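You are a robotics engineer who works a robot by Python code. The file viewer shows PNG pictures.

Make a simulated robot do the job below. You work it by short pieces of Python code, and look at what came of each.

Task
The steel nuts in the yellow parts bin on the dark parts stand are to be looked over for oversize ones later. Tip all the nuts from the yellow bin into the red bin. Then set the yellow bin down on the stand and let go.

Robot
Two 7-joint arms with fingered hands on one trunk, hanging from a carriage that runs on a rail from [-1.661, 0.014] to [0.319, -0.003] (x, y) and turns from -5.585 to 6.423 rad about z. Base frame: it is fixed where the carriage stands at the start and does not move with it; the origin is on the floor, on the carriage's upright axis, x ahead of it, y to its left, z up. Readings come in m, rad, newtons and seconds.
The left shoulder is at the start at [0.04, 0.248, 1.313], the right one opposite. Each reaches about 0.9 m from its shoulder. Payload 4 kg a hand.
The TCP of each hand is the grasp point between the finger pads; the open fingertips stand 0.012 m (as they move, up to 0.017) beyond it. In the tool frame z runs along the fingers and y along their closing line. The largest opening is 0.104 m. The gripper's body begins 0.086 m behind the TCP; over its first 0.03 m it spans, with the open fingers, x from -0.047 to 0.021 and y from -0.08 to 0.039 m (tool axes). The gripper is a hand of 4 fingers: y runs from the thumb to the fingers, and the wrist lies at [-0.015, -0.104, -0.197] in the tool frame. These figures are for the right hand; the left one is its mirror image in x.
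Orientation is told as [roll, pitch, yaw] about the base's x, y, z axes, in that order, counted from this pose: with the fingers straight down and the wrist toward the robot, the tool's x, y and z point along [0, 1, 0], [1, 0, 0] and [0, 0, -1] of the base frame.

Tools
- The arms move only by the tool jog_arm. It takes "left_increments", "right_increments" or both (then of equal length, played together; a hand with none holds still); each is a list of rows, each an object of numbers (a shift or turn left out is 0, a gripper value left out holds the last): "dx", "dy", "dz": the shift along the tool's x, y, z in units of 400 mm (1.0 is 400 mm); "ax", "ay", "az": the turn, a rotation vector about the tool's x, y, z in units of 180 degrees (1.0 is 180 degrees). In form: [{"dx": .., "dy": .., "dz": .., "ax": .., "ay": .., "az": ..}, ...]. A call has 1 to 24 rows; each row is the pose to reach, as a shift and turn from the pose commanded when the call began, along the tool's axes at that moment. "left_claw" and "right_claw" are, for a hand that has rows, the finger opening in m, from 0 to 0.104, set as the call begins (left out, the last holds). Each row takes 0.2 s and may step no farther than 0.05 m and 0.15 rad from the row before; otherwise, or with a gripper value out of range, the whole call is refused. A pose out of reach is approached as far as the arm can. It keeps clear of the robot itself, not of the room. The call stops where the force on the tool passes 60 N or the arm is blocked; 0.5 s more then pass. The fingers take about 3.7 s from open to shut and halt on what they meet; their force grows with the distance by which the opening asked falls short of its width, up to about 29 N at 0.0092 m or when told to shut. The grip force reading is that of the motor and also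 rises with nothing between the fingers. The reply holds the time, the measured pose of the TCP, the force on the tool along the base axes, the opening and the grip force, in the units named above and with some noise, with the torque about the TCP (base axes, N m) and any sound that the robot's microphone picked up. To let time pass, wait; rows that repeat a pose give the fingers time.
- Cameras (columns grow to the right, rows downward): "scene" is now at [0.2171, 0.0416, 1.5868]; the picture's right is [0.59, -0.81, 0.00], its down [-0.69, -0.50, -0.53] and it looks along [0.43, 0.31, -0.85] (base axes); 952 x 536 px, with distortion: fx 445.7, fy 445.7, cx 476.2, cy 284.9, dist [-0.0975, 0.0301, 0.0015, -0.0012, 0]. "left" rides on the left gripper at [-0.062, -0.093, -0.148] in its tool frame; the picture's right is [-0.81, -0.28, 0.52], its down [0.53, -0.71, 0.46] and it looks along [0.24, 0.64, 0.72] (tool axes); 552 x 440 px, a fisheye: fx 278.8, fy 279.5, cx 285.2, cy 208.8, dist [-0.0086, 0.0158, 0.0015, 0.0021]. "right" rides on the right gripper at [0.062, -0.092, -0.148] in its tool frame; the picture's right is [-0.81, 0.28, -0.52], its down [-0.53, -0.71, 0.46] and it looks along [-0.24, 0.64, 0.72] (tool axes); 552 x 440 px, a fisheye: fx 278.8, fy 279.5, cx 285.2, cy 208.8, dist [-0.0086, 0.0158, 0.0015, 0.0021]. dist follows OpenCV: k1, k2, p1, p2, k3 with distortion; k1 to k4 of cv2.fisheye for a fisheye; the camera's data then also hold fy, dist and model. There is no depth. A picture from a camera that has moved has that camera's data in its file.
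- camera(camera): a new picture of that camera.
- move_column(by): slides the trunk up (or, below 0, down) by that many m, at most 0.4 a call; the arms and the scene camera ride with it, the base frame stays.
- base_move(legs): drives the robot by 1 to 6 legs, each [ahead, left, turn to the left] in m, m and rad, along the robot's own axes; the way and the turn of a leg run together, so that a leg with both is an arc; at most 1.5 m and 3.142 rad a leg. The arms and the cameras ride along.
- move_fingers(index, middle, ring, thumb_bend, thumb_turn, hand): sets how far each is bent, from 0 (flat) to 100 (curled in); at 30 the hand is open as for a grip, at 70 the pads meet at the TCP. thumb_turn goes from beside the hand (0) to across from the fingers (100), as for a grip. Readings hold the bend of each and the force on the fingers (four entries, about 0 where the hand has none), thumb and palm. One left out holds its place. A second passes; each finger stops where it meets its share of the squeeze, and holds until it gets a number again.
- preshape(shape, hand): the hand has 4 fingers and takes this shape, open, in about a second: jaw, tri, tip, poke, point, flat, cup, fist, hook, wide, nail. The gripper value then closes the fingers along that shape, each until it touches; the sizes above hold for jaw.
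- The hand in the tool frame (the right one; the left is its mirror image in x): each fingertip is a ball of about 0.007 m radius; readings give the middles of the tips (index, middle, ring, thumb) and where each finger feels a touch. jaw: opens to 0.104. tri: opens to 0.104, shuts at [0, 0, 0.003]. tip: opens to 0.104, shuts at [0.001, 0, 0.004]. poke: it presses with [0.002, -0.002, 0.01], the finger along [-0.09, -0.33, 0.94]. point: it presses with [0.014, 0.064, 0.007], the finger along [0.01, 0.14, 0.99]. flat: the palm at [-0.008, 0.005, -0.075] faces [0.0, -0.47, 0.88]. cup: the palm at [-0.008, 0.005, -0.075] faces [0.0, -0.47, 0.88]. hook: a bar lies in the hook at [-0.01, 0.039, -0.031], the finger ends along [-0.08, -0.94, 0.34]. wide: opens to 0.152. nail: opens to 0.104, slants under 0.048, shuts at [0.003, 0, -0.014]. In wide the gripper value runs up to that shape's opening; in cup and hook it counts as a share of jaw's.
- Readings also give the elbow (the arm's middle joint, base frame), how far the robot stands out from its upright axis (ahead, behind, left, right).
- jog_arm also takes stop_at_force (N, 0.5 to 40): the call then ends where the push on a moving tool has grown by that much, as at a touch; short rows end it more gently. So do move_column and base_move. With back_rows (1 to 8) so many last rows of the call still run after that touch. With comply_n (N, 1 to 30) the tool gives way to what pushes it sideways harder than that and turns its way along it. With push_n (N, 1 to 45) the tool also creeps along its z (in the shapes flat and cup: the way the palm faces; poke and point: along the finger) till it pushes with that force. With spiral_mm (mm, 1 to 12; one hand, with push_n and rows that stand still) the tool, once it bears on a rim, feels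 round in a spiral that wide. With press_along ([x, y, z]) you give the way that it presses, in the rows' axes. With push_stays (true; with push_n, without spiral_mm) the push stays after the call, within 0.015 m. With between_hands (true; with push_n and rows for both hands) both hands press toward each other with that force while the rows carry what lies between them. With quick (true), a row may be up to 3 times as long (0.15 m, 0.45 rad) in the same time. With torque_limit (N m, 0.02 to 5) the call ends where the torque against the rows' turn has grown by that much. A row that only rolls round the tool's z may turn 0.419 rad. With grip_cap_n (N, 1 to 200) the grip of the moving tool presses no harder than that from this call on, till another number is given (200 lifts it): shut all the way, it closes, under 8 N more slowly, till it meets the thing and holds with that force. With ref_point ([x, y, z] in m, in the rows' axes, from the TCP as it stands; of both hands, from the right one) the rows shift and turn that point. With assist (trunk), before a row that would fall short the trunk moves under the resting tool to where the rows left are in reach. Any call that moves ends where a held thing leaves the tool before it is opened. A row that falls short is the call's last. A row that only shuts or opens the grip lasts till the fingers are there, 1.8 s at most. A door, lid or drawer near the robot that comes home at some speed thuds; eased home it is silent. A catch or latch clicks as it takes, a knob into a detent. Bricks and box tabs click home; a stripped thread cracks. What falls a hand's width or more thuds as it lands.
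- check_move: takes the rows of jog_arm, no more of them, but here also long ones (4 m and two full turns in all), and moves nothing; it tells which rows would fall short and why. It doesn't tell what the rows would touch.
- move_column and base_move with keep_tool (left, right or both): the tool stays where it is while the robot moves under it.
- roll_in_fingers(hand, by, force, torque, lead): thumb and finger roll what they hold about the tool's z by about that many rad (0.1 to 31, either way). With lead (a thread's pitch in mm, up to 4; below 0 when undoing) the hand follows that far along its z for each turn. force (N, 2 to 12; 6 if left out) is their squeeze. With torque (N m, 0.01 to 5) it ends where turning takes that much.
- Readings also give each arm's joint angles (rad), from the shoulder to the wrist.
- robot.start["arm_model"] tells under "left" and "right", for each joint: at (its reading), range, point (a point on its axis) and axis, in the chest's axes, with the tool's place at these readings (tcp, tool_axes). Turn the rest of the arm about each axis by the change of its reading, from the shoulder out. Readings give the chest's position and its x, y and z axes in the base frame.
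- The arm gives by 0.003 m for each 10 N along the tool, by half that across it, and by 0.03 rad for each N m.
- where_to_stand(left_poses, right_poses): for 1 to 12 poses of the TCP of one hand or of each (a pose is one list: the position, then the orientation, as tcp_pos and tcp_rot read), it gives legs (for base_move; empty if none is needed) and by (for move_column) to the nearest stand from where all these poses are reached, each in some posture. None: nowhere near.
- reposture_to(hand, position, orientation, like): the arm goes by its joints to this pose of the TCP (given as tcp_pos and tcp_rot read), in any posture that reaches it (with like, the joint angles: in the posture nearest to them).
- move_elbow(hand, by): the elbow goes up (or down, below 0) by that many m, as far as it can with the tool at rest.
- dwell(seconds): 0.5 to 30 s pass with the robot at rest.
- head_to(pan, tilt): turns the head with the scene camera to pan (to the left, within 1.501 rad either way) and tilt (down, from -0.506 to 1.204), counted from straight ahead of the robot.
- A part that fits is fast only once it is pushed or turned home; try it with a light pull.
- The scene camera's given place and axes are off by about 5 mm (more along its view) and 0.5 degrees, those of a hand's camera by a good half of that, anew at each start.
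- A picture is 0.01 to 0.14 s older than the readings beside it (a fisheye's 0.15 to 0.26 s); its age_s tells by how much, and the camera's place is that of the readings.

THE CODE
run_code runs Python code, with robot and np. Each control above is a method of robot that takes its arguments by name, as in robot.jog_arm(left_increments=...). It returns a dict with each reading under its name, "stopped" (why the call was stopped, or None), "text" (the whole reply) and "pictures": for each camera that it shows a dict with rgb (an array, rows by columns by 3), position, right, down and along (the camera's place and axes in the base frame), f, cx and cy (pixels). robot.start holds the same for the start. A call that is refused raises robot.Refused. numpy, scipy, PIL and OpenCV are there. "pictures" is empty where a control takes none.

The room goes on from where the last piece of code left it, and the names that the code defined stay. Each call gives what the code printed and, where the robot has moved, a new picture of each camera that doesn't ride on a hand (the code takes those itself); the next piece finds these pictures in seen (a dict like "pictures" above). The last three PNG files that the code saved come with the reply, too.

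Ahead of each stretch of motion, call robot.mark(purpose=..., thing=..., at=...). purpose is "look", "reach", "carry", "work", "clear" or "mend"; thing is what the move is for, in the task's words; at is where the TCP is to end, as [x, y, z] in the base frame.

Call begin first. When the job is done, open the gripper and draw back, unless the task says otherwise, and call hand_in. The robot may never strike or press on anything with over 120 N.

Request:
begin()

```text
The code runs in /workdir/runs/start0.
time_s: 0.0
left_tcp_pos: [0.3478, 0.533, 1.1826]
left_tcp_rot: [0.001, 0.001, 0.0]
left_ft_force: [-0.2, -0.2, 0.6]
left_torque: [0.0, -0.01, -0.01]
left_opening: 0.1035
left_grip_force: 0.1
left_shape: jaw
left_bend: [30.0, 30.0, 30.0, 30.0, 97.0]
left_finger forces: [0.0, 0.0, 0.1, 0.0, 0.1, 0.0]
left_fingertips: [[-0.0059, 0.0576, 0.0024], [0.0115, 0.059, 0.0045], [0.0282, 0.0602, -0.0001], [-0.0006, -0.0588, 0.0025]]
left_joint angles: [-0.365, 0.895, 1.054, 2.178, 1.257, -1.714, -0.002]
left_elbow: [-0.0099, 0.5192, 1.1352]
right_tcp_pos: [0.6438, 0.0329, 1.2463]
right_tcp_rot: [0.001, 0.0, 0.0]
right_ft_force: [0.1, 0.3, -0.8]
right_torque: [-0.01, -0.04, -0.01]
right_opening: 0.1039
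right_grip_force: 0.1
right_shape: jaw
right_bend: [30.0, 30.0, 30.0, 30.0, 97.0]
right_finger forces: [0.1, 0.1, 0.0, 0.0, 0.1, 0.0]
right_fingertips: [[0.0064, 0.0574, 0.0031], [-0.0115, 0.059, 0.0036], [-0.0277, 0.0589, -0.0002], [0.0006, -0.0582, 0.0019]]
right_joint angles: [2.0, 0.168, -1.82, 1.274, -1.7, 1.239, -1.988]
right_elbow: [0.3396, -0.2699, 1.4428]
trunk travel left (down, up): [-0.435, 0.328]
robot x, y, heading: [0.0012, -0.0014, -0.001]
stands out: [0.719, 0.094, 0.608, 0.349]
chest position: [0.0004, 0.0005, 1.3116]
chest axes: [[1.0, 0.0, 0.0], [0.0, 1.0, 0.0], [0.0, 0.0, 1.0]]
head pan, tilt: [0.63, 1.012]
at 0 s; pictures: scene
```

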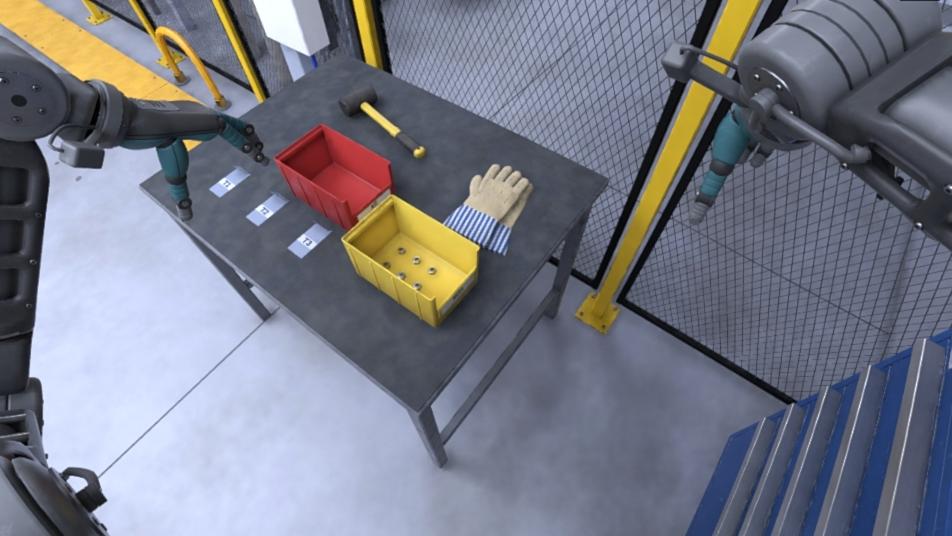

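```python
import numpy as np, cv2, json
from PIL import Image
s=robot.start
for k,v in s.items():
    if k not in('pictures','text'): print(k,v)
for k,p in s['pictures'].items():
    print(k,{a:b for a,b in p.items() if a!='rgb'})
P0=s['pictures']['scene']
im=Image.fromarray(P0['rgb']); im.save('s0.png')
im.crop((250,100,550,340)).resize((1500,1200),Image.BICUBIC).save('s0c.png')
L0=robot.camera(camera='left')['pictures']['left']; R0=robot.camera(camera='right')['pictures']['right']
print({a:b for a,b in L0.items() if a!='rgb'})
Image.fromarray(L0['rgb']).resize((1104,880),Image.BICUBIC).save('l0.png');Image.fromarray(R0['rgb']).resize((1104,880),Image.BICUBIC).save('r0.png')
```

```text
stopped None
time_s 0.0
left_tcp_pos [0.3478, 0.533, 1.1826]
left_tcp_rot [0.001, 0.001, 0.0]
left_ft_force [-0.2, -0.2, 0.6]
left_torque [0.0, -0.01, -0.01]
left_opening 0.1035
left_grip_force 0.1
left_shape jaw
left_bend [30.0, 30.0, 30.0, 30.0, 97.0]
left_finger forces [0.0, 0.0, 0.1, 0.0, 0.1, 0.0]
left_fingertips [[-0.0059, 0.0576, 0.0024], [0.0115, 0.059, 0.0045], [0.0282, 0.0602, -0.0001], [-0.0006, -0.0588, 0.0025]]
left_joint angles [-0.365, 0.895, 1.054, 2.178, 1.257, -1.714, -0.002]
left_elbow [-0.0099, 0.5192, 1.1352]
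right_tcp_pos [0.6438, 0.0329, 1.2463]
right_tcp_rot [0.001, 0.0, 0.0]
right_ft_force [0.1, 0.3, -0.8]
right_torque [-0.01, -0.04, -0.01]
right_opening 0.1039
right_grip_force 0.1
right_shape jaw
right_bend [30.0, 30.0, 30.0, 30.0, 97.0]
right_finger forces [0.1, 0.1, 0.0, 0.0, 0.1, 0.0]
right_fingertips [[0.0064, 0.0574, 0.0031], [-0.0115, 0.059, 0.0036], [-0.0277, 0.0589, -0.0002], [0.0006, -0.0582, 0.0019]]
right_joint angles [2.0, 0.168, -1.82, 1.274, -1.7, 1.239, -1.988]
right_elbow [0.3396, -0.2699, 1.4428]
trunk travel left (down, up) [-0.435, 0.328]
robot x, y, heading [0.0012, -0.0014, -0.001]
stands out [0.719, 0.094, 0.608, 0.349]
chest position [0.0004, 0.0005, 1.3116]
chest axes [[1.0, 0.0, 0.0], [0.0, 1.0, 0.0], [0.0, 0.0, 1.0]]
head pan, tilt [0.63, 1.012]
arm_model {'left': {'at': [-0.36547, 0.89466, 1.05453, 2.17852, 1.25734, -1.71322, -0.00175], 'range': [[-1.15192, 2.96706], [-0.40143, 2.56563], [-2.56563, 2.56563], [0.03491, 2.51327], [-2.86234, 2.86234], [-2.00713, 2.00713], [-3.00197, 3.00197]], 'point': [[0.04, 0.1765, 0.0], [0.04, 0.2483, 0.0], [0.0182, 0.3242, -0.0569], [-0.0109, 0.5181, -0.1756], [0.0751, 0.5475, -0.1025], [0.2436, 0.5479, 0.0669], [0.2767, 0.5478, 0.023]], 'axis': [[0.0, -1.0, 0.0], [0.934, 0.0, -0.3573], [0.2236, -0.78, 0.5845], [0.6747, -0.3089, -0.6703], [-0.7051, -0.0015, -0.7091], [0.0007, -1.0, 0.0014], [-0.6018, 0.0007, 0.7986]], 'slides': [False, False, False, False, False, False, False], 'tcp': [0.3481, 0.5327, -0.1303], 'tool_axes': [[0.0007, 1.0, -0.0004], [1.0, -0.0007, 0.0], [0.0, -0.0004, -1.0]]}, 'right': {'at': [2.00032, 0.16808, -1.81968, 1.27426, -1.69995, 1.23953, -1.98706], 'range': [[-1.15192, 2.96706], [-0.40143, 2.56563], [-2.56563, 2.56563], [0.03491, 2.51327], [-2.86234, 2.86234], [-2.00713, 2.00713], [-3.00197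, 3.00197]], 'point': [[0.04, -0.1765, 0.0], [0.04, -0.2483, 0.0], [0.1272, -0.2646, 0.04], [0.3385, -0.2732, 0.1284], [0.419, -0.1894, 0.1386], [0.5388, 0.0174, 0.1315], [0.5719, 0.0173, 0.0875]], 'axis': [[0.0, -1.0, 0.0], [0.4164, 0.0, -0.9092], [0.8963, -0.1673, 0.4106], [-0.3661, 0.2429, 0.8983], [0.501, 0.8649, -0.0297], [-0.7305, 0.4042, -0.5504], [0.6018, 0.0, -0.7987]], 'slides': [False, False, False, False, False, False, False], 'tcp': [0.6432, 0.0323, -0.0658], 'tool_axes': [[-0.0001, 1.0, -0.0001], [1.0, 0.0001, 0.0], [0.0, -0.0001, -1.0]]}}
scene {'position': array([0.2171, 0.0416, 1.5868]), 'right': array([ 0.589 , -0.8081,  0.    ]), 'down': array([-0.6856, -0.4997, -0.5294]), 'along': array([ 0.4278,  0.3118, -0.8484]), 'f': 445.7, 'cx': 476.2, 'cy': 284.9, 'fy': 445.7, 'dist': array([-0.0975,  0.0301,  0.0015, -0.0012,  0.    ]), 'model': 'radial', 'age_s': 0.035}
right {'position': array([0.5489, 0.0947, 1.3942]), 'right': array([ 0.2745, -0.8104,  0.5176]), 'down': array([-0.7133, -0.5326, -0.4555]), 'along': array([ 0.6449, -0.2443, -0.7243]), 'f': 278.8, 'cx': 285.2, 'cy': 208.8, 'fy': 279.5, 'dist': array([-0.0086,  0.0158,  0.0015,  0.0021]), 'model': 'fisheye', 'age_s': 0.183}
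left {'position': array([0.2572, 0.4692, 1.3289]), 'right': array([-0.276 , -0.8106, -0.5164]), 'down': array([-0.7128,  0.5331, -0.4557]), 'along': array([ 0.6447,  0.2423, -0.725 ]), 'f': 278.8, 'cx': 285.2, 'cy': 208.8, 'fy': 279.5, 'dist': array([-0.0086,  0.0158,  0.0015,  0.0021]), 'model': 'fisheye', 'age_s': 0.228}
{'position': array([0.2572, 0.4692, 1.3289]), 'right': array([-0.276 , -0.8106, -0.5164]), 'down': array([-0.7128,  0.5331, -0.4557]), 'along': array([ 0.6447,  0.2423, -0.725 ]), 'f': 278.8, 'cx': 285.2, 'cy': 208.8, 'fy': 279.5, 'dist': array([-0.0086,  0.0158,  0.0015,  0.0021]), 'model': 'fisheye', 'age_s': 0.228}
at 0 s; pictures: s0c.png, l0.png, r0.png
```

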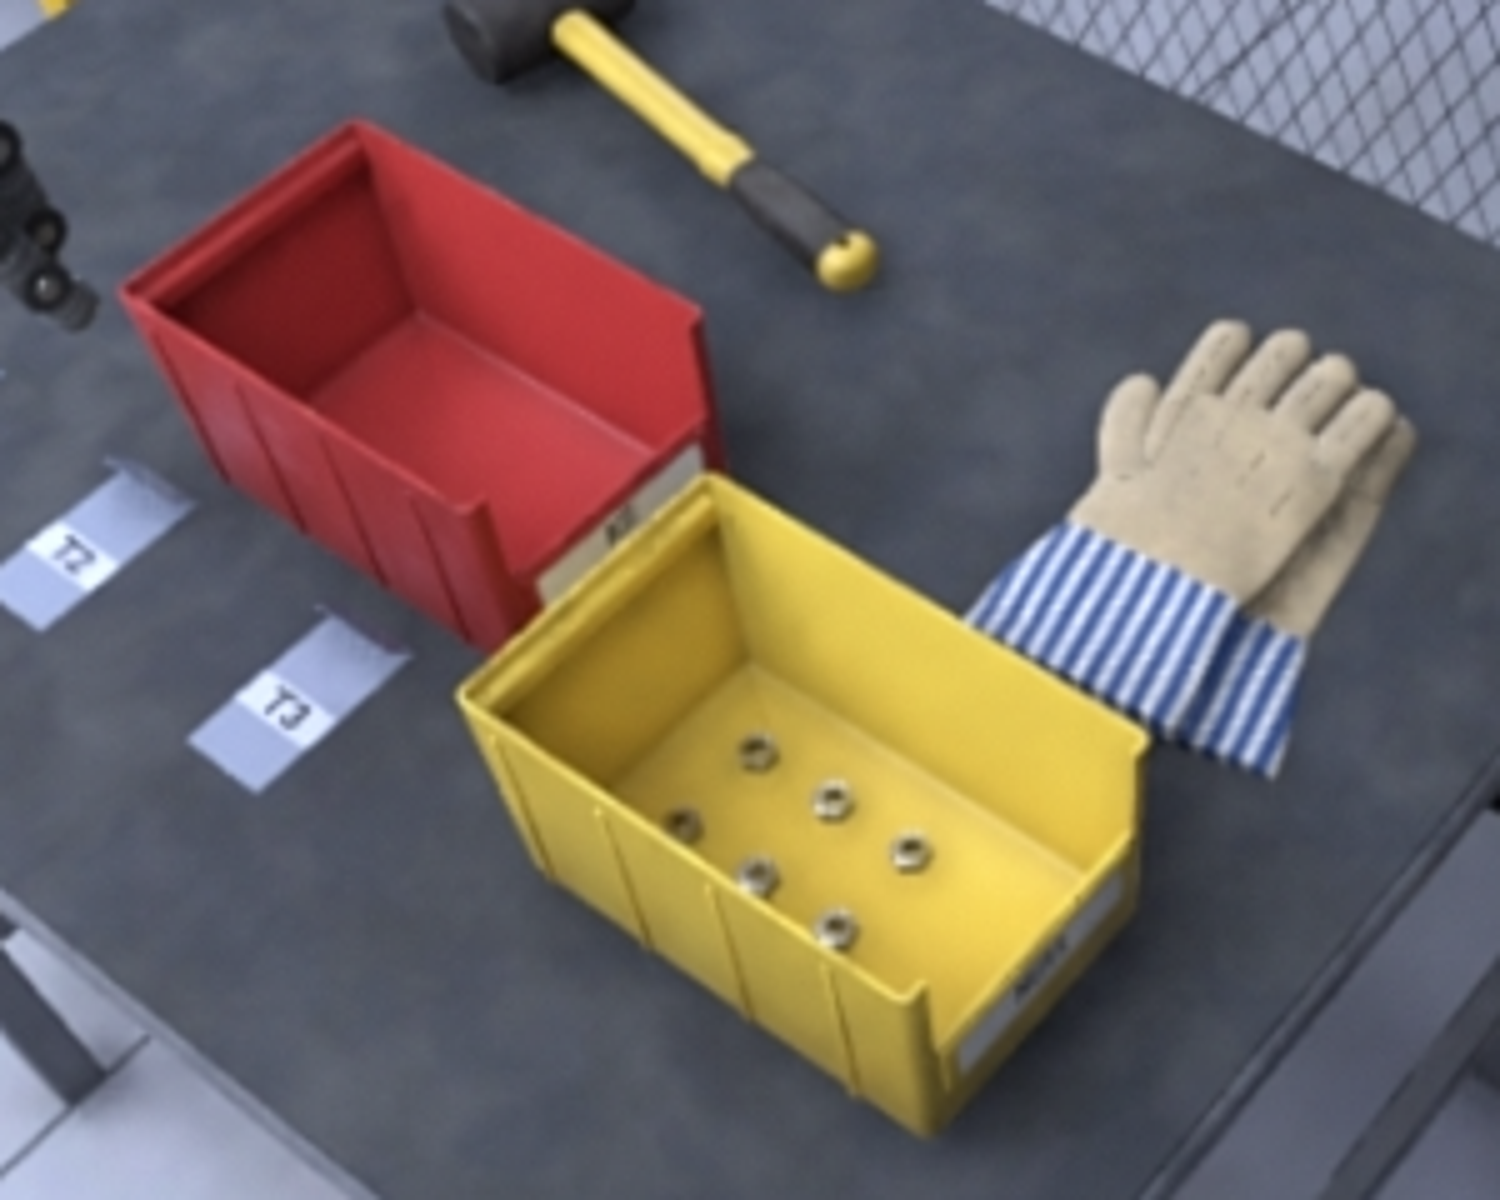

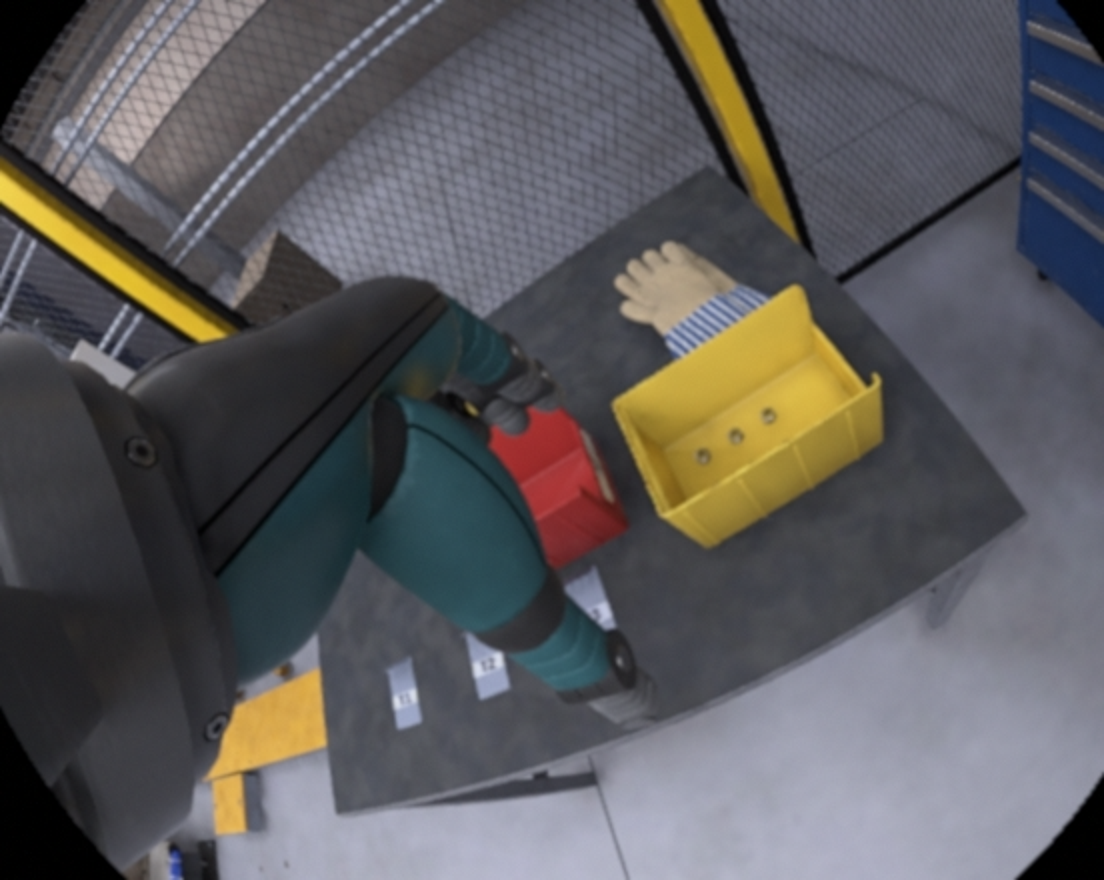

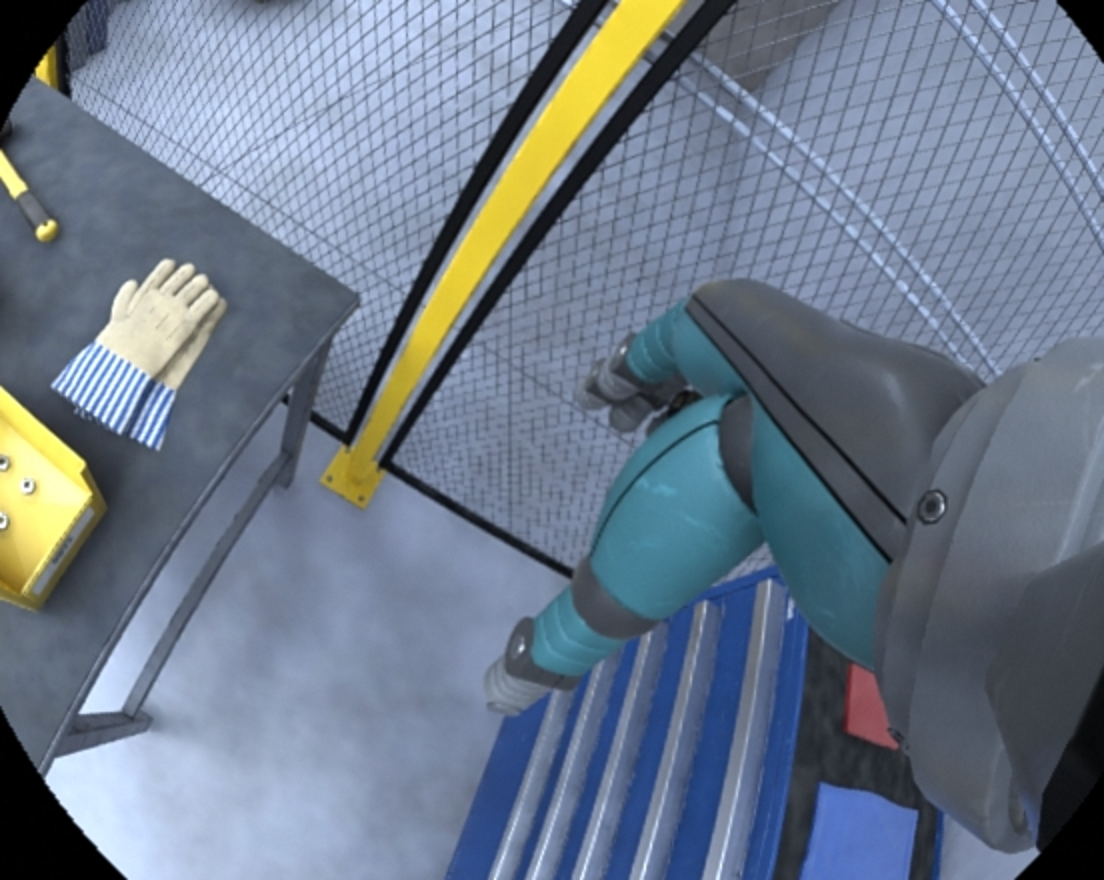

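```python
def Kmat(c): return np.array([[c['f'],0,c['cx']],[0,c.get('fy',c['f']),c['cy']],[0,0,1.]])
def Rc(c):
    R=np.array([c['right'],c['down'],c['along']],float)
    u,_,vt=np.linalg.svd(R); return u@vt
def ray(c,uv):
    p=np.array(uv,float).reshape(-1,1,2)
    if c['model']=='fisheye': n=cv2.fisheye.undistortPoints(p,Kmat(c),np.array(c['dist'],float))
    else: n=cv2.undistortPointsIter(p,Kmat(c),np.array(c['dist'],float),None,None,(3,100,1e-9))
    n=n.reshape(2); d=Rc(c).T@np.array([n[0],n[1],1]); return d/np.linalg.norm(d)
def proj(c,X):
    X=np.array(X,float).reshape(-1,3); Y=(X-c['position'])@Rc(c).T
    if c['model']=='fisheye': p,_=cv2.fisheye.projectPoints(Y.reshape(-1,1,3),np.zeros(3),np.zeros(3),Kmat(c),np.array(c['dist'],float))
    else: p,_=cv2.projectPoints(Y,np.zeros(3),np.zeros(3),Kmat(c),np.array(c['dist'],float))
    return p.reshape(-1,2)
def tri(obs):
    A=np.zeros((3,3));b=np.zeros(3);rs=[]
    for c,uv in obs:
        d=ray(c,uv);M=np.eye(3)-np.outer(d,d);A+=M;b+=M@c['position'];rs.append((M,c['position']))
    X=np.linalg.solve(A,b); return X,[round(float(np.linalg.norm(M@(X-p))),4) for M,p in rs]
def onz(c,uv,z):
    d=ray(c,uv);return c['position']+d*(z-c['position'][2])/d[2]
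def crop(c,box,k,name,grid=10,pts=None,lines=None):
    x0,y0,x1,y1=box
    a=np.array(Image.fromarray(c['rgb']).crop(box).resize(((x1-x0)*k,(y1-y0)*k),Image.BICUBIC)).copy()
    f=lambda p:(int(round((p[0]-x0+.5)*k-.5)),int(round((p[1]-y0+.5)*k-.5)))
    if grid:
      for x in range((x0//grid+1)*grid,x1,grid):
        X=f((x,0))[0];cv2.line(a,(X,0),(X,10),(0,255,0),1);cv2.putText(a,str(x),(X-12,22),0,.4,(0,255,0),1)
        for y in range((y0//grid+1)*grid,y1,grid): cv2.circle(a,f((x,y)),1,(0,255,0),-1)
      for y in range((y0//grid+1)*grid,y1,grid):
        Y=f((0,y))[1];cv2.line(a,(0,Y),(10,Y),(0,255,0),1);cv2.putText(a,str(y),(12,Y+4),0,.4,(0,255,0),1)
    if pts is not None:
        for p in proj(c,pts): cv2.circle(a,f(p),4,(255,0,255),1)
    if lines is not None:
        for A,B in lines:
            q=proj(c,np.linspace(A,B,8))
            for i in range(7): cv2.line(a,f(q[i]),f(q[i+1]),(0,255,255),1,cv2.LINE_AA)
    Image.fromarray(a).save(name)
crop(P0,(330,185,490,335),8,'a.png')
crop(L0,(290,130,450,285),8,'b.png')
crop(R0,(0,180,90,320),8,'c.png')
```

```text
at 0 s; pictures: a.png, b.png, c.png
```

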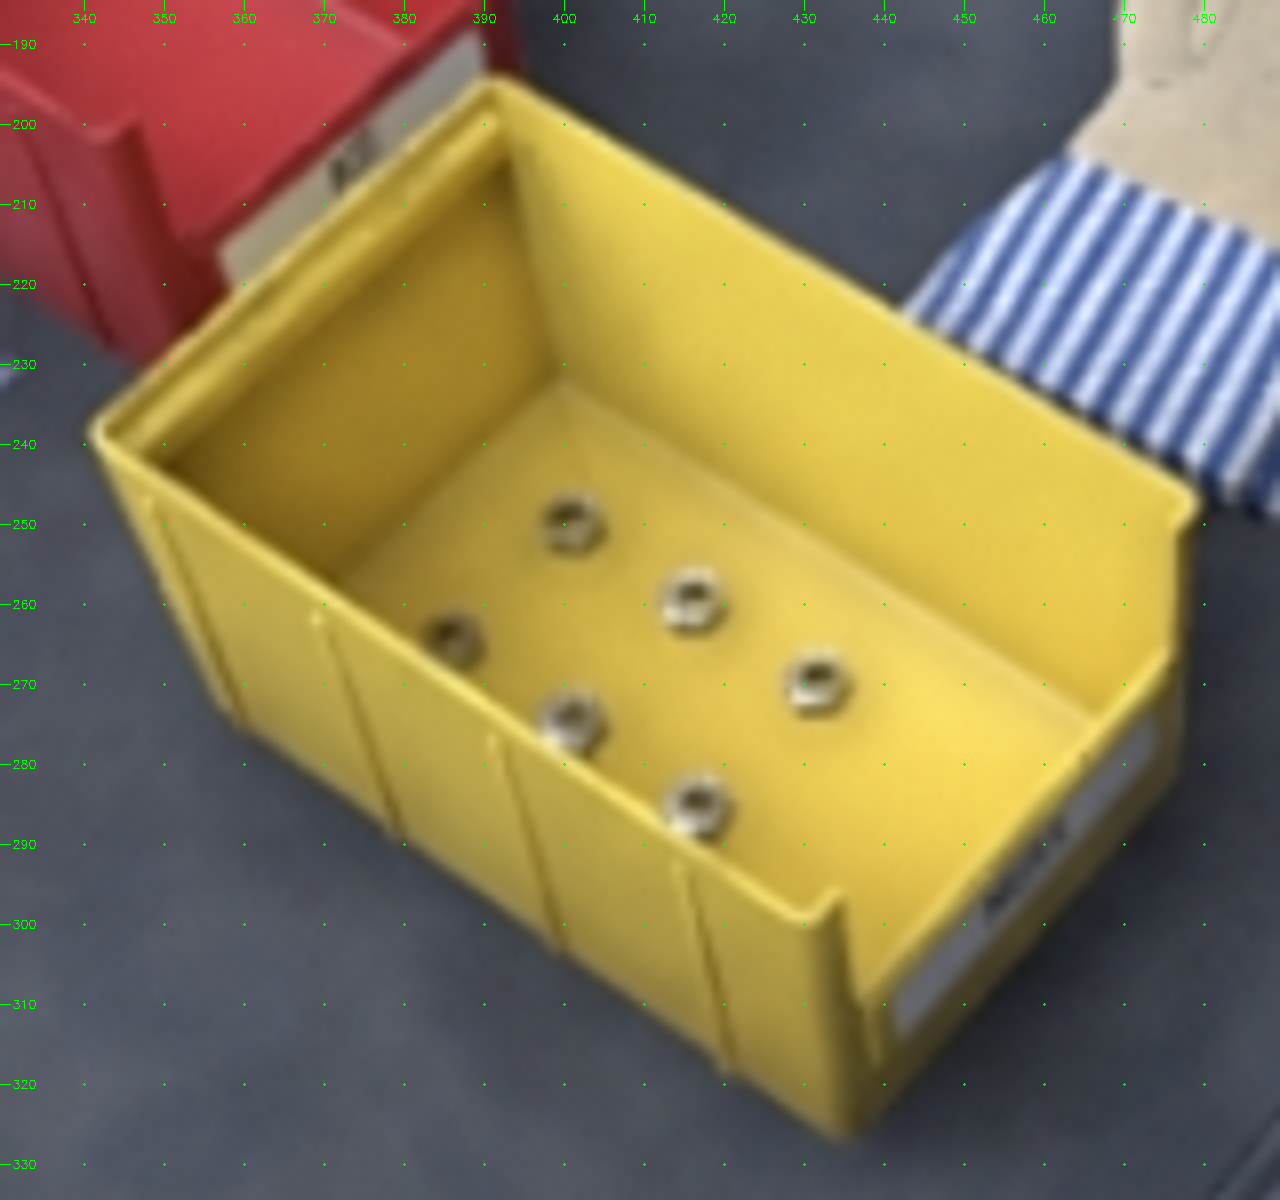

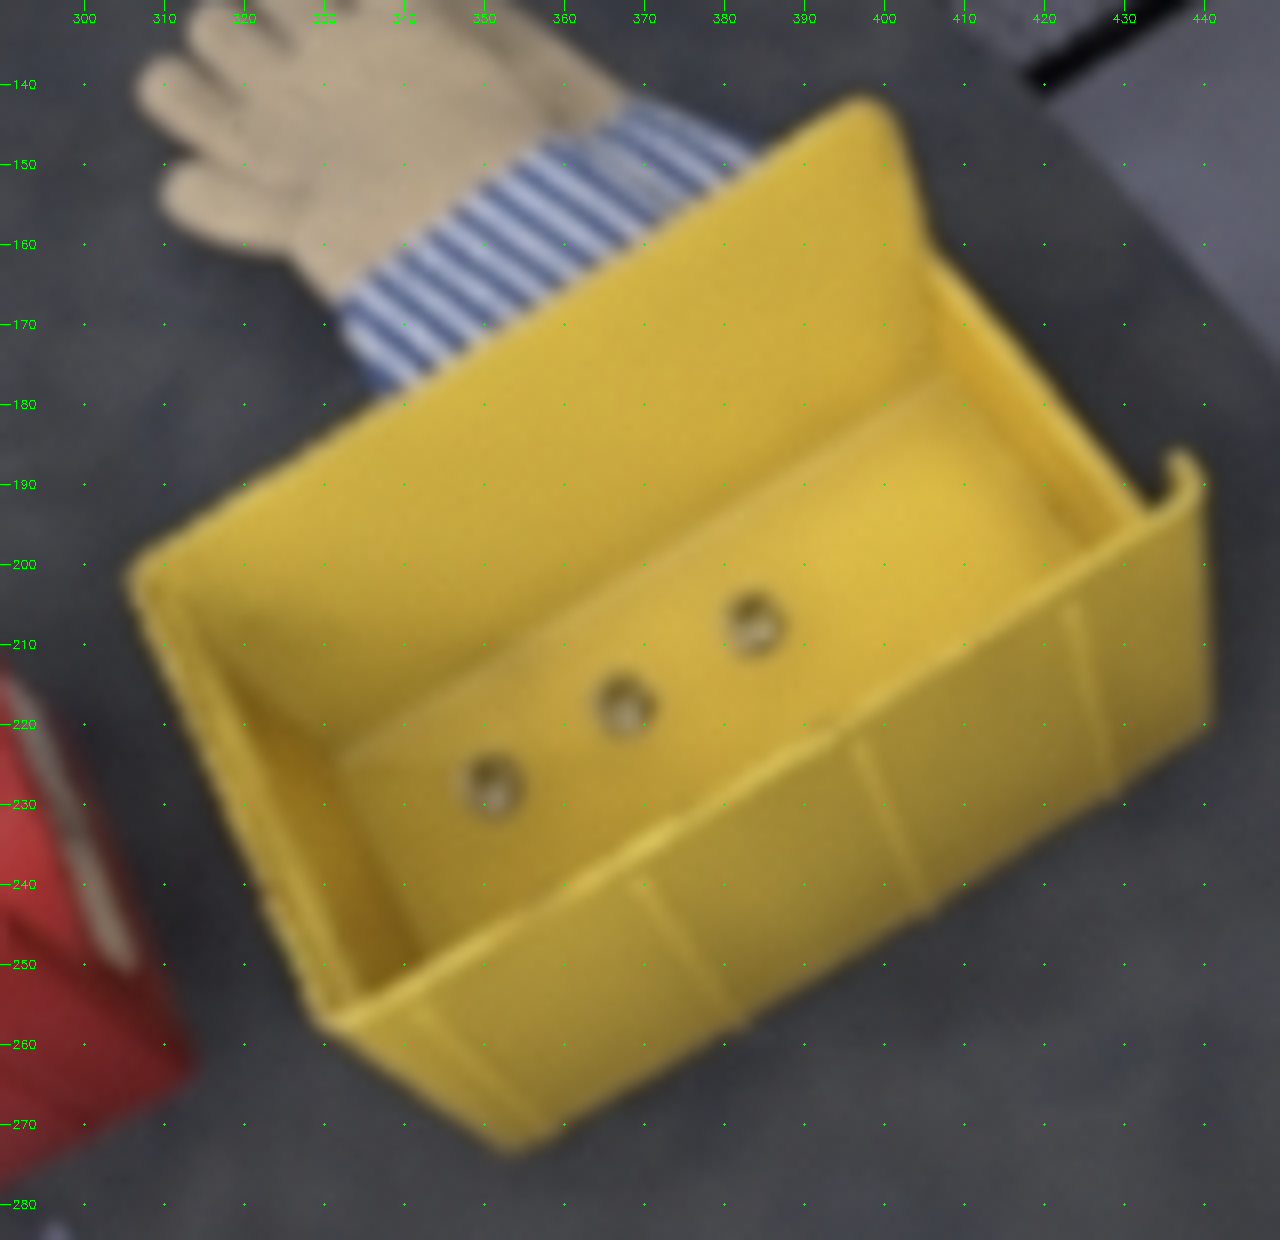

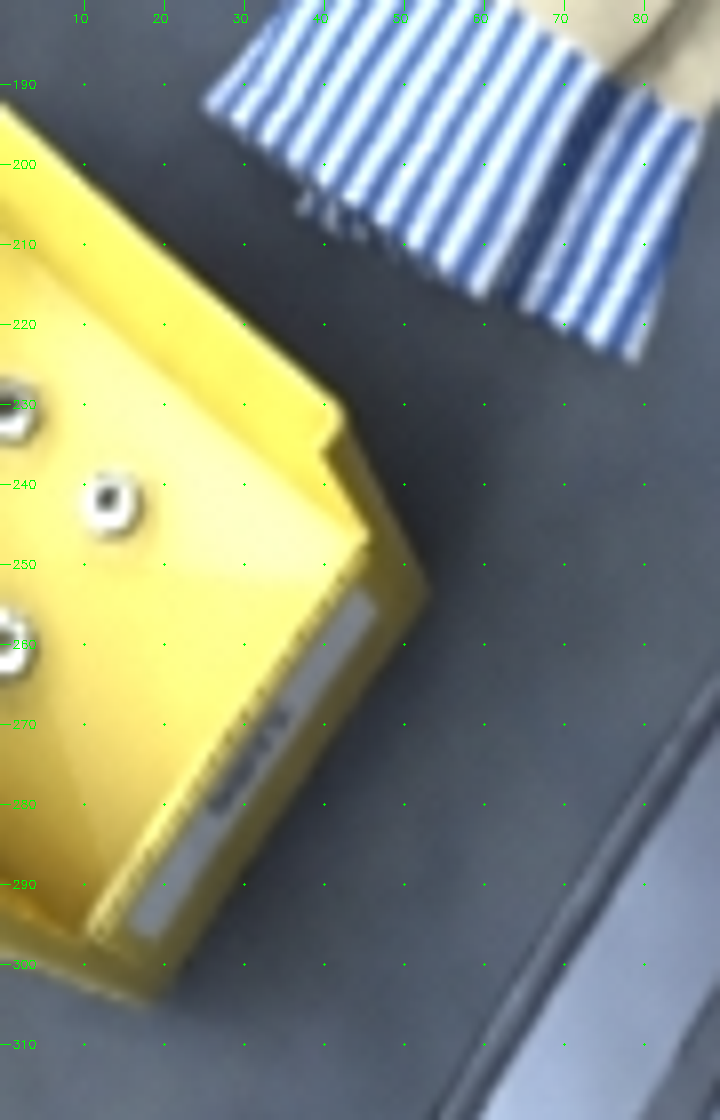

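```python
pts={
'Y back far top':[(P0,(391.5,195)),(L0,(306.5,201))],
'Y back near top':[(P0,(341.5,238.5)),(L0,(330,257))],
'Y front far top':[(P0,(478.5,247)),(L0,(398,142.5)),(R0,(42,230.5))],
'Y front near top':[(P0,(430.5,299.5)),(L0,(439.3,190.5))],
'Y front near bot':[(P0,(435.5,327)),(L0,(441,220))],
'Y back near bot':[(P0,(357,273)),(L0,(353,274))],
'Y lip far':[(P0,(475.5,266.5)),(L0,(406,161)),(R0,(45.3,247))],
'nut1':[(P0,(401,249.5)),(L0,(351,227.5))],
'nut2':[(P0,(416,259.2)),(L0,(367.5,217.5)),(R0,(0.3,230.5))],
'nut3':[(P0,(431.6,269.4)),(L0,(384,207.3)),(R0,(13,242))],
'table near right':[(P0,(417,413)),(L0,(513,257))],
'table far right':[(P0,(609,179)),(L0,(355,83)),(R0,(179,148))],
'table near left':[(P0,(139,184)),(L0,(168,406))],
'R front near bot':[(P0,(349,231)),(L0,(314,263))],
}
T={}
for k,o in pts.items():
    X,e=tri(o);T[k]=X;print(k,X.round(4),e)
crop(P0,(265,115,405,240),9,'a.png')
crop(L0,(230,190,330,300),9,'b.png')
```

```text
Y back far top [0.6349 0.567  0.8959] [0.0056, 0.0056]
Y back near top [0.4904 0.5685 0.9   ] [0.0041, 0.0041]
Y front far top [0.6368 0.339  0.8887] [0.0071, 0.0055, 0.0033]
Y front near top [0.4873 0.3418 0.8965] [0.0046, 0.0046]
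Y front near bot [0.4896 0.3449 0.7783] [0.0055, 0.0055]
Y back near bot [0.4906 0.5648 0.7798] [0.0047, 0.0047]
Y lip far [0.6252 0.338  0.8349] [0.0078, 0.0049, 0.0045]
nut1 [0.5894 0.522  0.7884] [0.0063, 0.0063]
nut2 [0.5946 0.4789 0.7767] [0.0087, 0.0057, 0.0045]
nut3 [0.5942 0.4342 0.7764] [0.0084, 0.0059, 0.0042]
table near right [0.3354 0.2649 0.7739] [0.0037, 0.0037]
table far right [1.0829 0.2533 0.7642] [0.0105, 0.0086, 0.0027]
table near left [0.317  0.9443 0.9813] [0.0031, 0.0031]
R front near bot [0.5399 0.6231 0.828 ] [0.0079, 0.0079]
at 0 s; pictures: a.png, b.png
```

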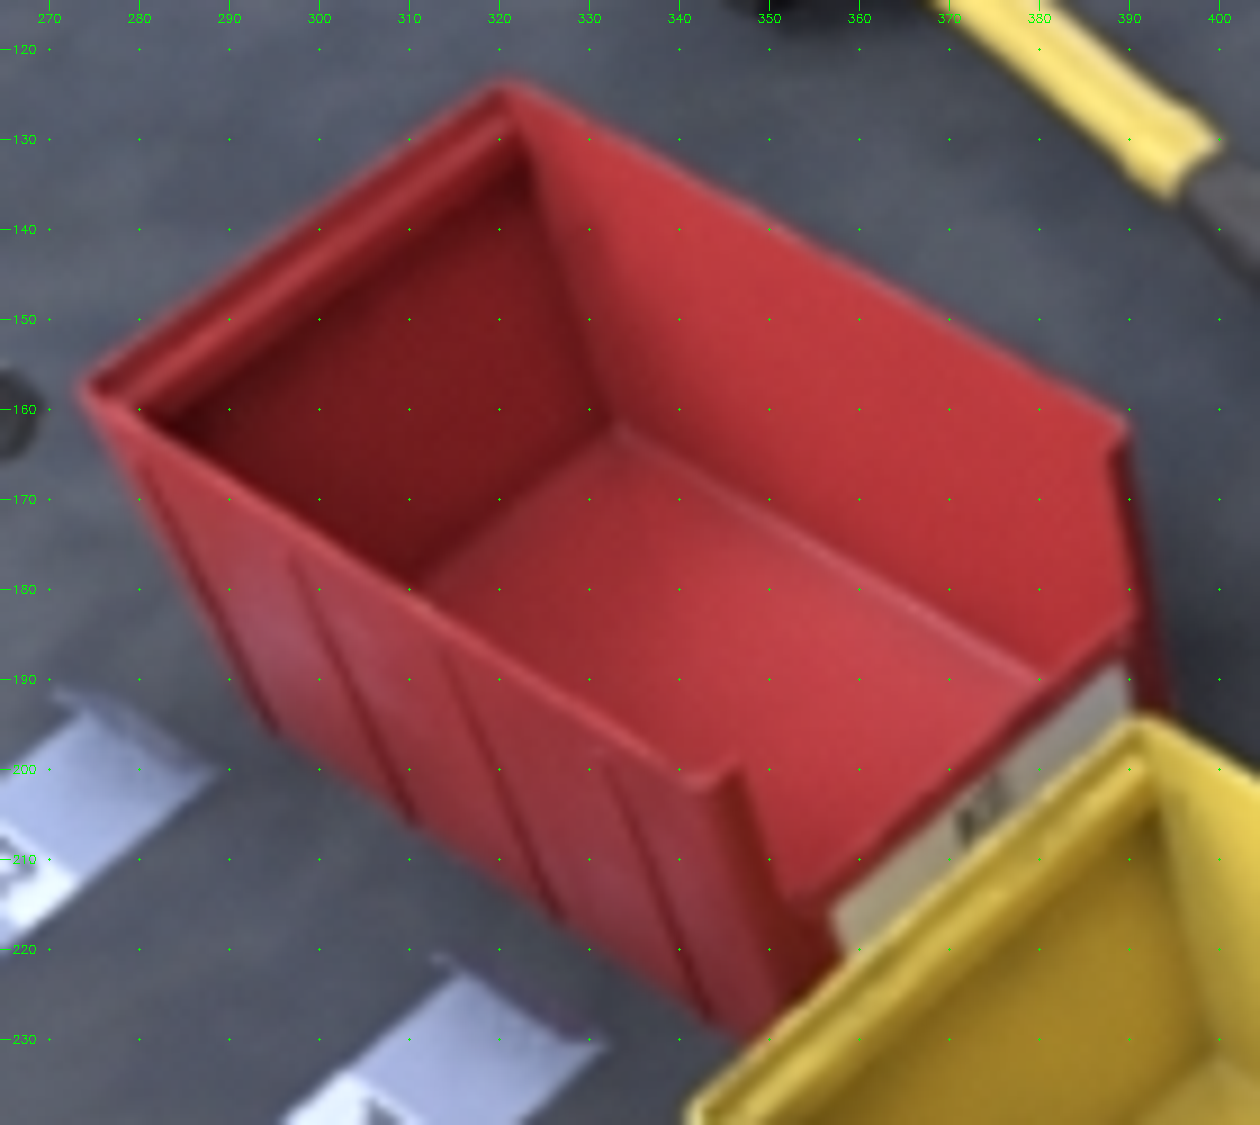

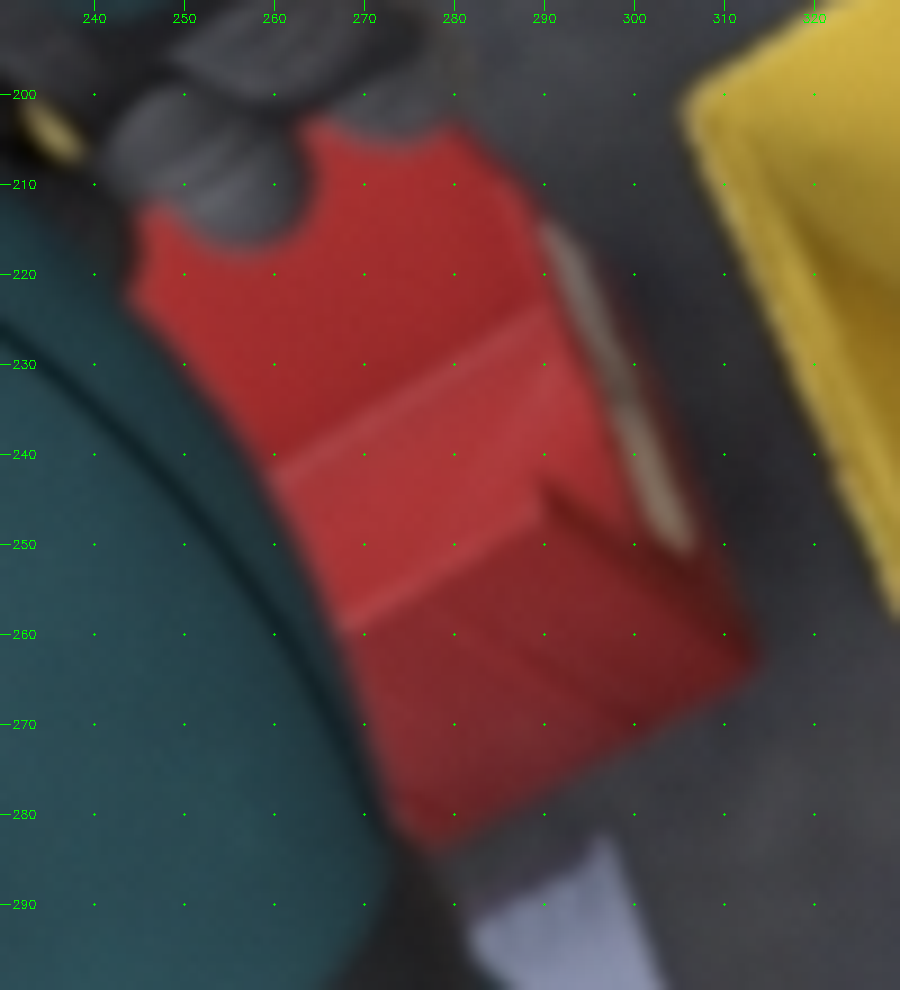

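```python
from scipy.optimize import least_squares
from scipy.spatial.transform import Rotation as Rot
def adj(c,d):
    R=Rc(c); c2=dict(c); c2['position']=c['position']+R.T@d[:3]
    R2=Rot.from_rotvec(d[3:]).as_matrix()@R
    c2['right'],c2['down'],c2['along']=R2; return c2
def binpt(b,dim,zt,u,v,w,du=0):
    # u: -1 near..1 far (x); v: -1 front .. 1 back ; w height
    W,Ln=dim[0],dim[1]
    c,s_=np.cos(b[2]),np.sin(b[2]); x=u*(W/2)+du;y=v*Ln/2
    return np.array([b[0]+c*x-s_*y,b[1]+s_*x+c*y,zt+w])
free={
'nut1':[(0,(401,249.5)),(1,(351,227.5))],
'nut2':[(0,(416,259.2)),(1,(367.5,217.5)),(2,(0.3,230.5))],
'nut3':[(0,(431.6,269.4)),(1,(384,207.3)),(2,(13,242))],
'tnr':[(0,(417,413)),(1,(513,257))],
'tfr':[(0,(609,179)),(1,(355,83)),(2,(179,148))],
'tnl':[(0,(139,184)),(1,(168,406))],
'T3':[(0,(331.7,230.8)),(1,(297,282))],
}
fz={'nut1':.010,'nut2':.010,'nut3':.010,'tnr':0,'tfr':0,'tnl':0,'T3':0.001}
def res(p):
    cams=[adj(c,p[6*i:6*i+6]) for i,c in enumerate((P0,L0,R0))]
    zt=p[18];dim=p[19:23];Y=p[23:26];Rr=p[26:29];H=dim[2];h=dim[3];r=[]
    def ob(X,*o):
        for i,uv in o: r.extend((proj(cams[i],X)[0]-uv)/0.8)
    ob(binpt(Y,dim,zt,1,1,H),(0,(391.5,195)),(1,(306.5,201)))
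    ob(binpt(Y,dim,zt,-1,1,H),(0,(341.7,238.5)),(1,(330,257)))
    ob(binpt(Y,dim,zt,1,-1,H),(0,(478.3,247)),(1,(398,142.5)),(2,(42,230.5)))
    ob(binpt(Y,dim,zt,-1,-1,H),(0,(430.5,299.3)),(1,(439.,190.5)))
    ob(binpt(Y,dim,zt,-1,-1,0),(0,(435.5,326.5)),(1,(440.5,220)))
    ob(binpt(Y,dim,zt,-1,1,0),(0,(357.5,273)),(1,(353,273.5)))
    ob(binpt(Y,dim,zt,1,-1,0),(2,(52.7,253.5)))
    ob(binpt(Y,dim,zt,1,-1,h,-0.011),(0,(475.5,266.5)),(1,(406,161)),(2,(45.3,247)))
    ob(binpt(Rr,dim,zt,1,1,H),(0,(321,124)))
    ob(binpt(Rr,dim,zt,-1,1,H),(0,(274,158)))
    ob(binpt(Rr,dim,zt,1,-1,H),(0,(389.3,161.7)))
    ob(binpt(Rr,dim,zt,-1,-1,H),(0,(342.7,201.7)),(1,(290,247)))
    ob(binpt(Rr,dim,zt,-1,-1,0),(1,(313.7,263)))
    for j,(k,o) in enumerate(free.items()):
        ob(np.array([p[29+2*j],p[30+2*j],zt+fz[k]]),*o)
    for i,(a,b) in enumerate(((.005,.0087),(.003,.005),(.003,.005))):
        r.extend(p[6*i:6*i+3]/a);r.extend(p[6*i+3:6*i+6]/b)
    return np.array(r)
p0=np.r_[np.zeros(18),.775,.146,.228,.12,.06,.563,.453,0,.64,.78,0,np.concatenate([onz(P0,o[0][1],.775)[:2] for o in free.values()])]
f=least_squares(res,p0,x_scale=.01,loss='soft_l1');p=f.x
np.set_printoptions(suppress=True,precision=4,linewidth=150)
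sd=np.sqrt(np.diag(np.linalg.inv(f.jac.T@f.jac)))
print(p[:18].reshape(3,6));print('zt',p[18],'dim',p[19:23],'Y',p[23:26],'R',p[26:29]);print(sd[18:29]);print(p[29:].reshape(-1,2));print(res(p).round(1))
camd=p[:18].reshape(3,6);fit0=p.copy()
Pa=adj(P0,camd[0])
for n,uv in dict(tfl=(341,54),mhead=(357,100),mend=(419,153),gl1=(445,222),gl2=(505,254),gl3=(497,165),T2=(288,200),T1=(249,174),post=(597,315),post2=(378,72),cab=(728,436)).items(): print(n,onz(Pa,uv,p[18]), onz(Pa,uv,0))
```

```text
[[ 0.0044  0.0015  0.0025  0.0103  0.0021  0.0002]
 [-0.001   0.0004  0.0001  0.0011  0.0027  0.001 ]
 [ 0.0003  0.0002 -0.001   0.0022 -0.0007 -0.0022]]
zt 0.7579180701420842 dim [0.1456 0.2306 0.1231 0.0676] Y [ 0.5664  0.4553 -0.0143] R [ 0.6398  0.7569 -0.0101]
[0.0072 0.0017 0.0026 0.0024 0.003  0.0037 0.0037 0.006  0.0046 0.0063 0.0091]
[[0.5957 0.5253]
 [0.5952 0.4801]
 [0.5947 0.4348]
 [0.3351 0.261 ]
 [1.0846 0.2522]
 [0.3495 1.255 ]
 [0.5456 0.7017]]
[ 0.4 -0.4  0.6 -0.1  0.7  0.   1.7 -0.2  0.5  0.1 -0.4  0.4 -0.3  0.9  0.1 -0.3 -0.9  0.2  0.6  2.7  1.7 -0.1 -1.5 -1.1 -0.7  0.9  2.2 -0.5 -0.2
  0.2 -0.5  0.8 -0.7 -0.8 -0.4 -0.   0.1 -0.2  0.1  0.6 -0.1 -0.4 -0.9 -1.5  2.   1.2 -0.1  0.2 -0.2 -0.1  0.1  0.4 -0.2 -0.3 -0.3 -0.   0.1  0.3
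 -0.4 -0.4 -0.3  0.1 -0.3 -0.   0.1 -0.3 -2.1 -0.3 -0.1 -1.2  0.8  0.6  0.1  0.3 -0.3 -0.1  0.3 -0.4  0.2  0.5  0.9  0.3  0.5  1.2  0.2  0.  -0.3
  0.1  0.   0.2  0.5  0.2  0.1  0.1 -0.3  0.4 -0.1 -0.4]
tfl [1.0904 1.2352 0.7579] [1.8894 2.3338 0.    ]
mhead [0.9403 1.0094 0.7579] [1.6016 1.9007 0.    ]
mend [0.87   0.7051 0.7579] [1.4668 1.3172 0.    ]
gl1 [0.7234 0.5    0.7579] [1.1856 0.9238 0.    ]
gl2 [0.7302 0.332  0.7579] [1.1987 0.6018 0.    ]
gl3 [0.955  0.5096 0.7579] [1.6297 0.9422 0.    ]
T2 [0.549  0.8664 0.7579] [0.8512 1.6265 0.    ]
T1 [0.5493 1.0272 0.7579] [0.8518 1.9347 0.    ]
post [0.7153 0.0878 0.7579] [1.17   0.1333 0.    ]
post2 [1.0834 1.058  0.7579] [1.876 1.994 0.   ]
cab [ 0.6364 -0.2358  0.7579] [ 1.0188 -0.4871  0.    ]
at 0 s; pictures: none, as the robot has not moved
```

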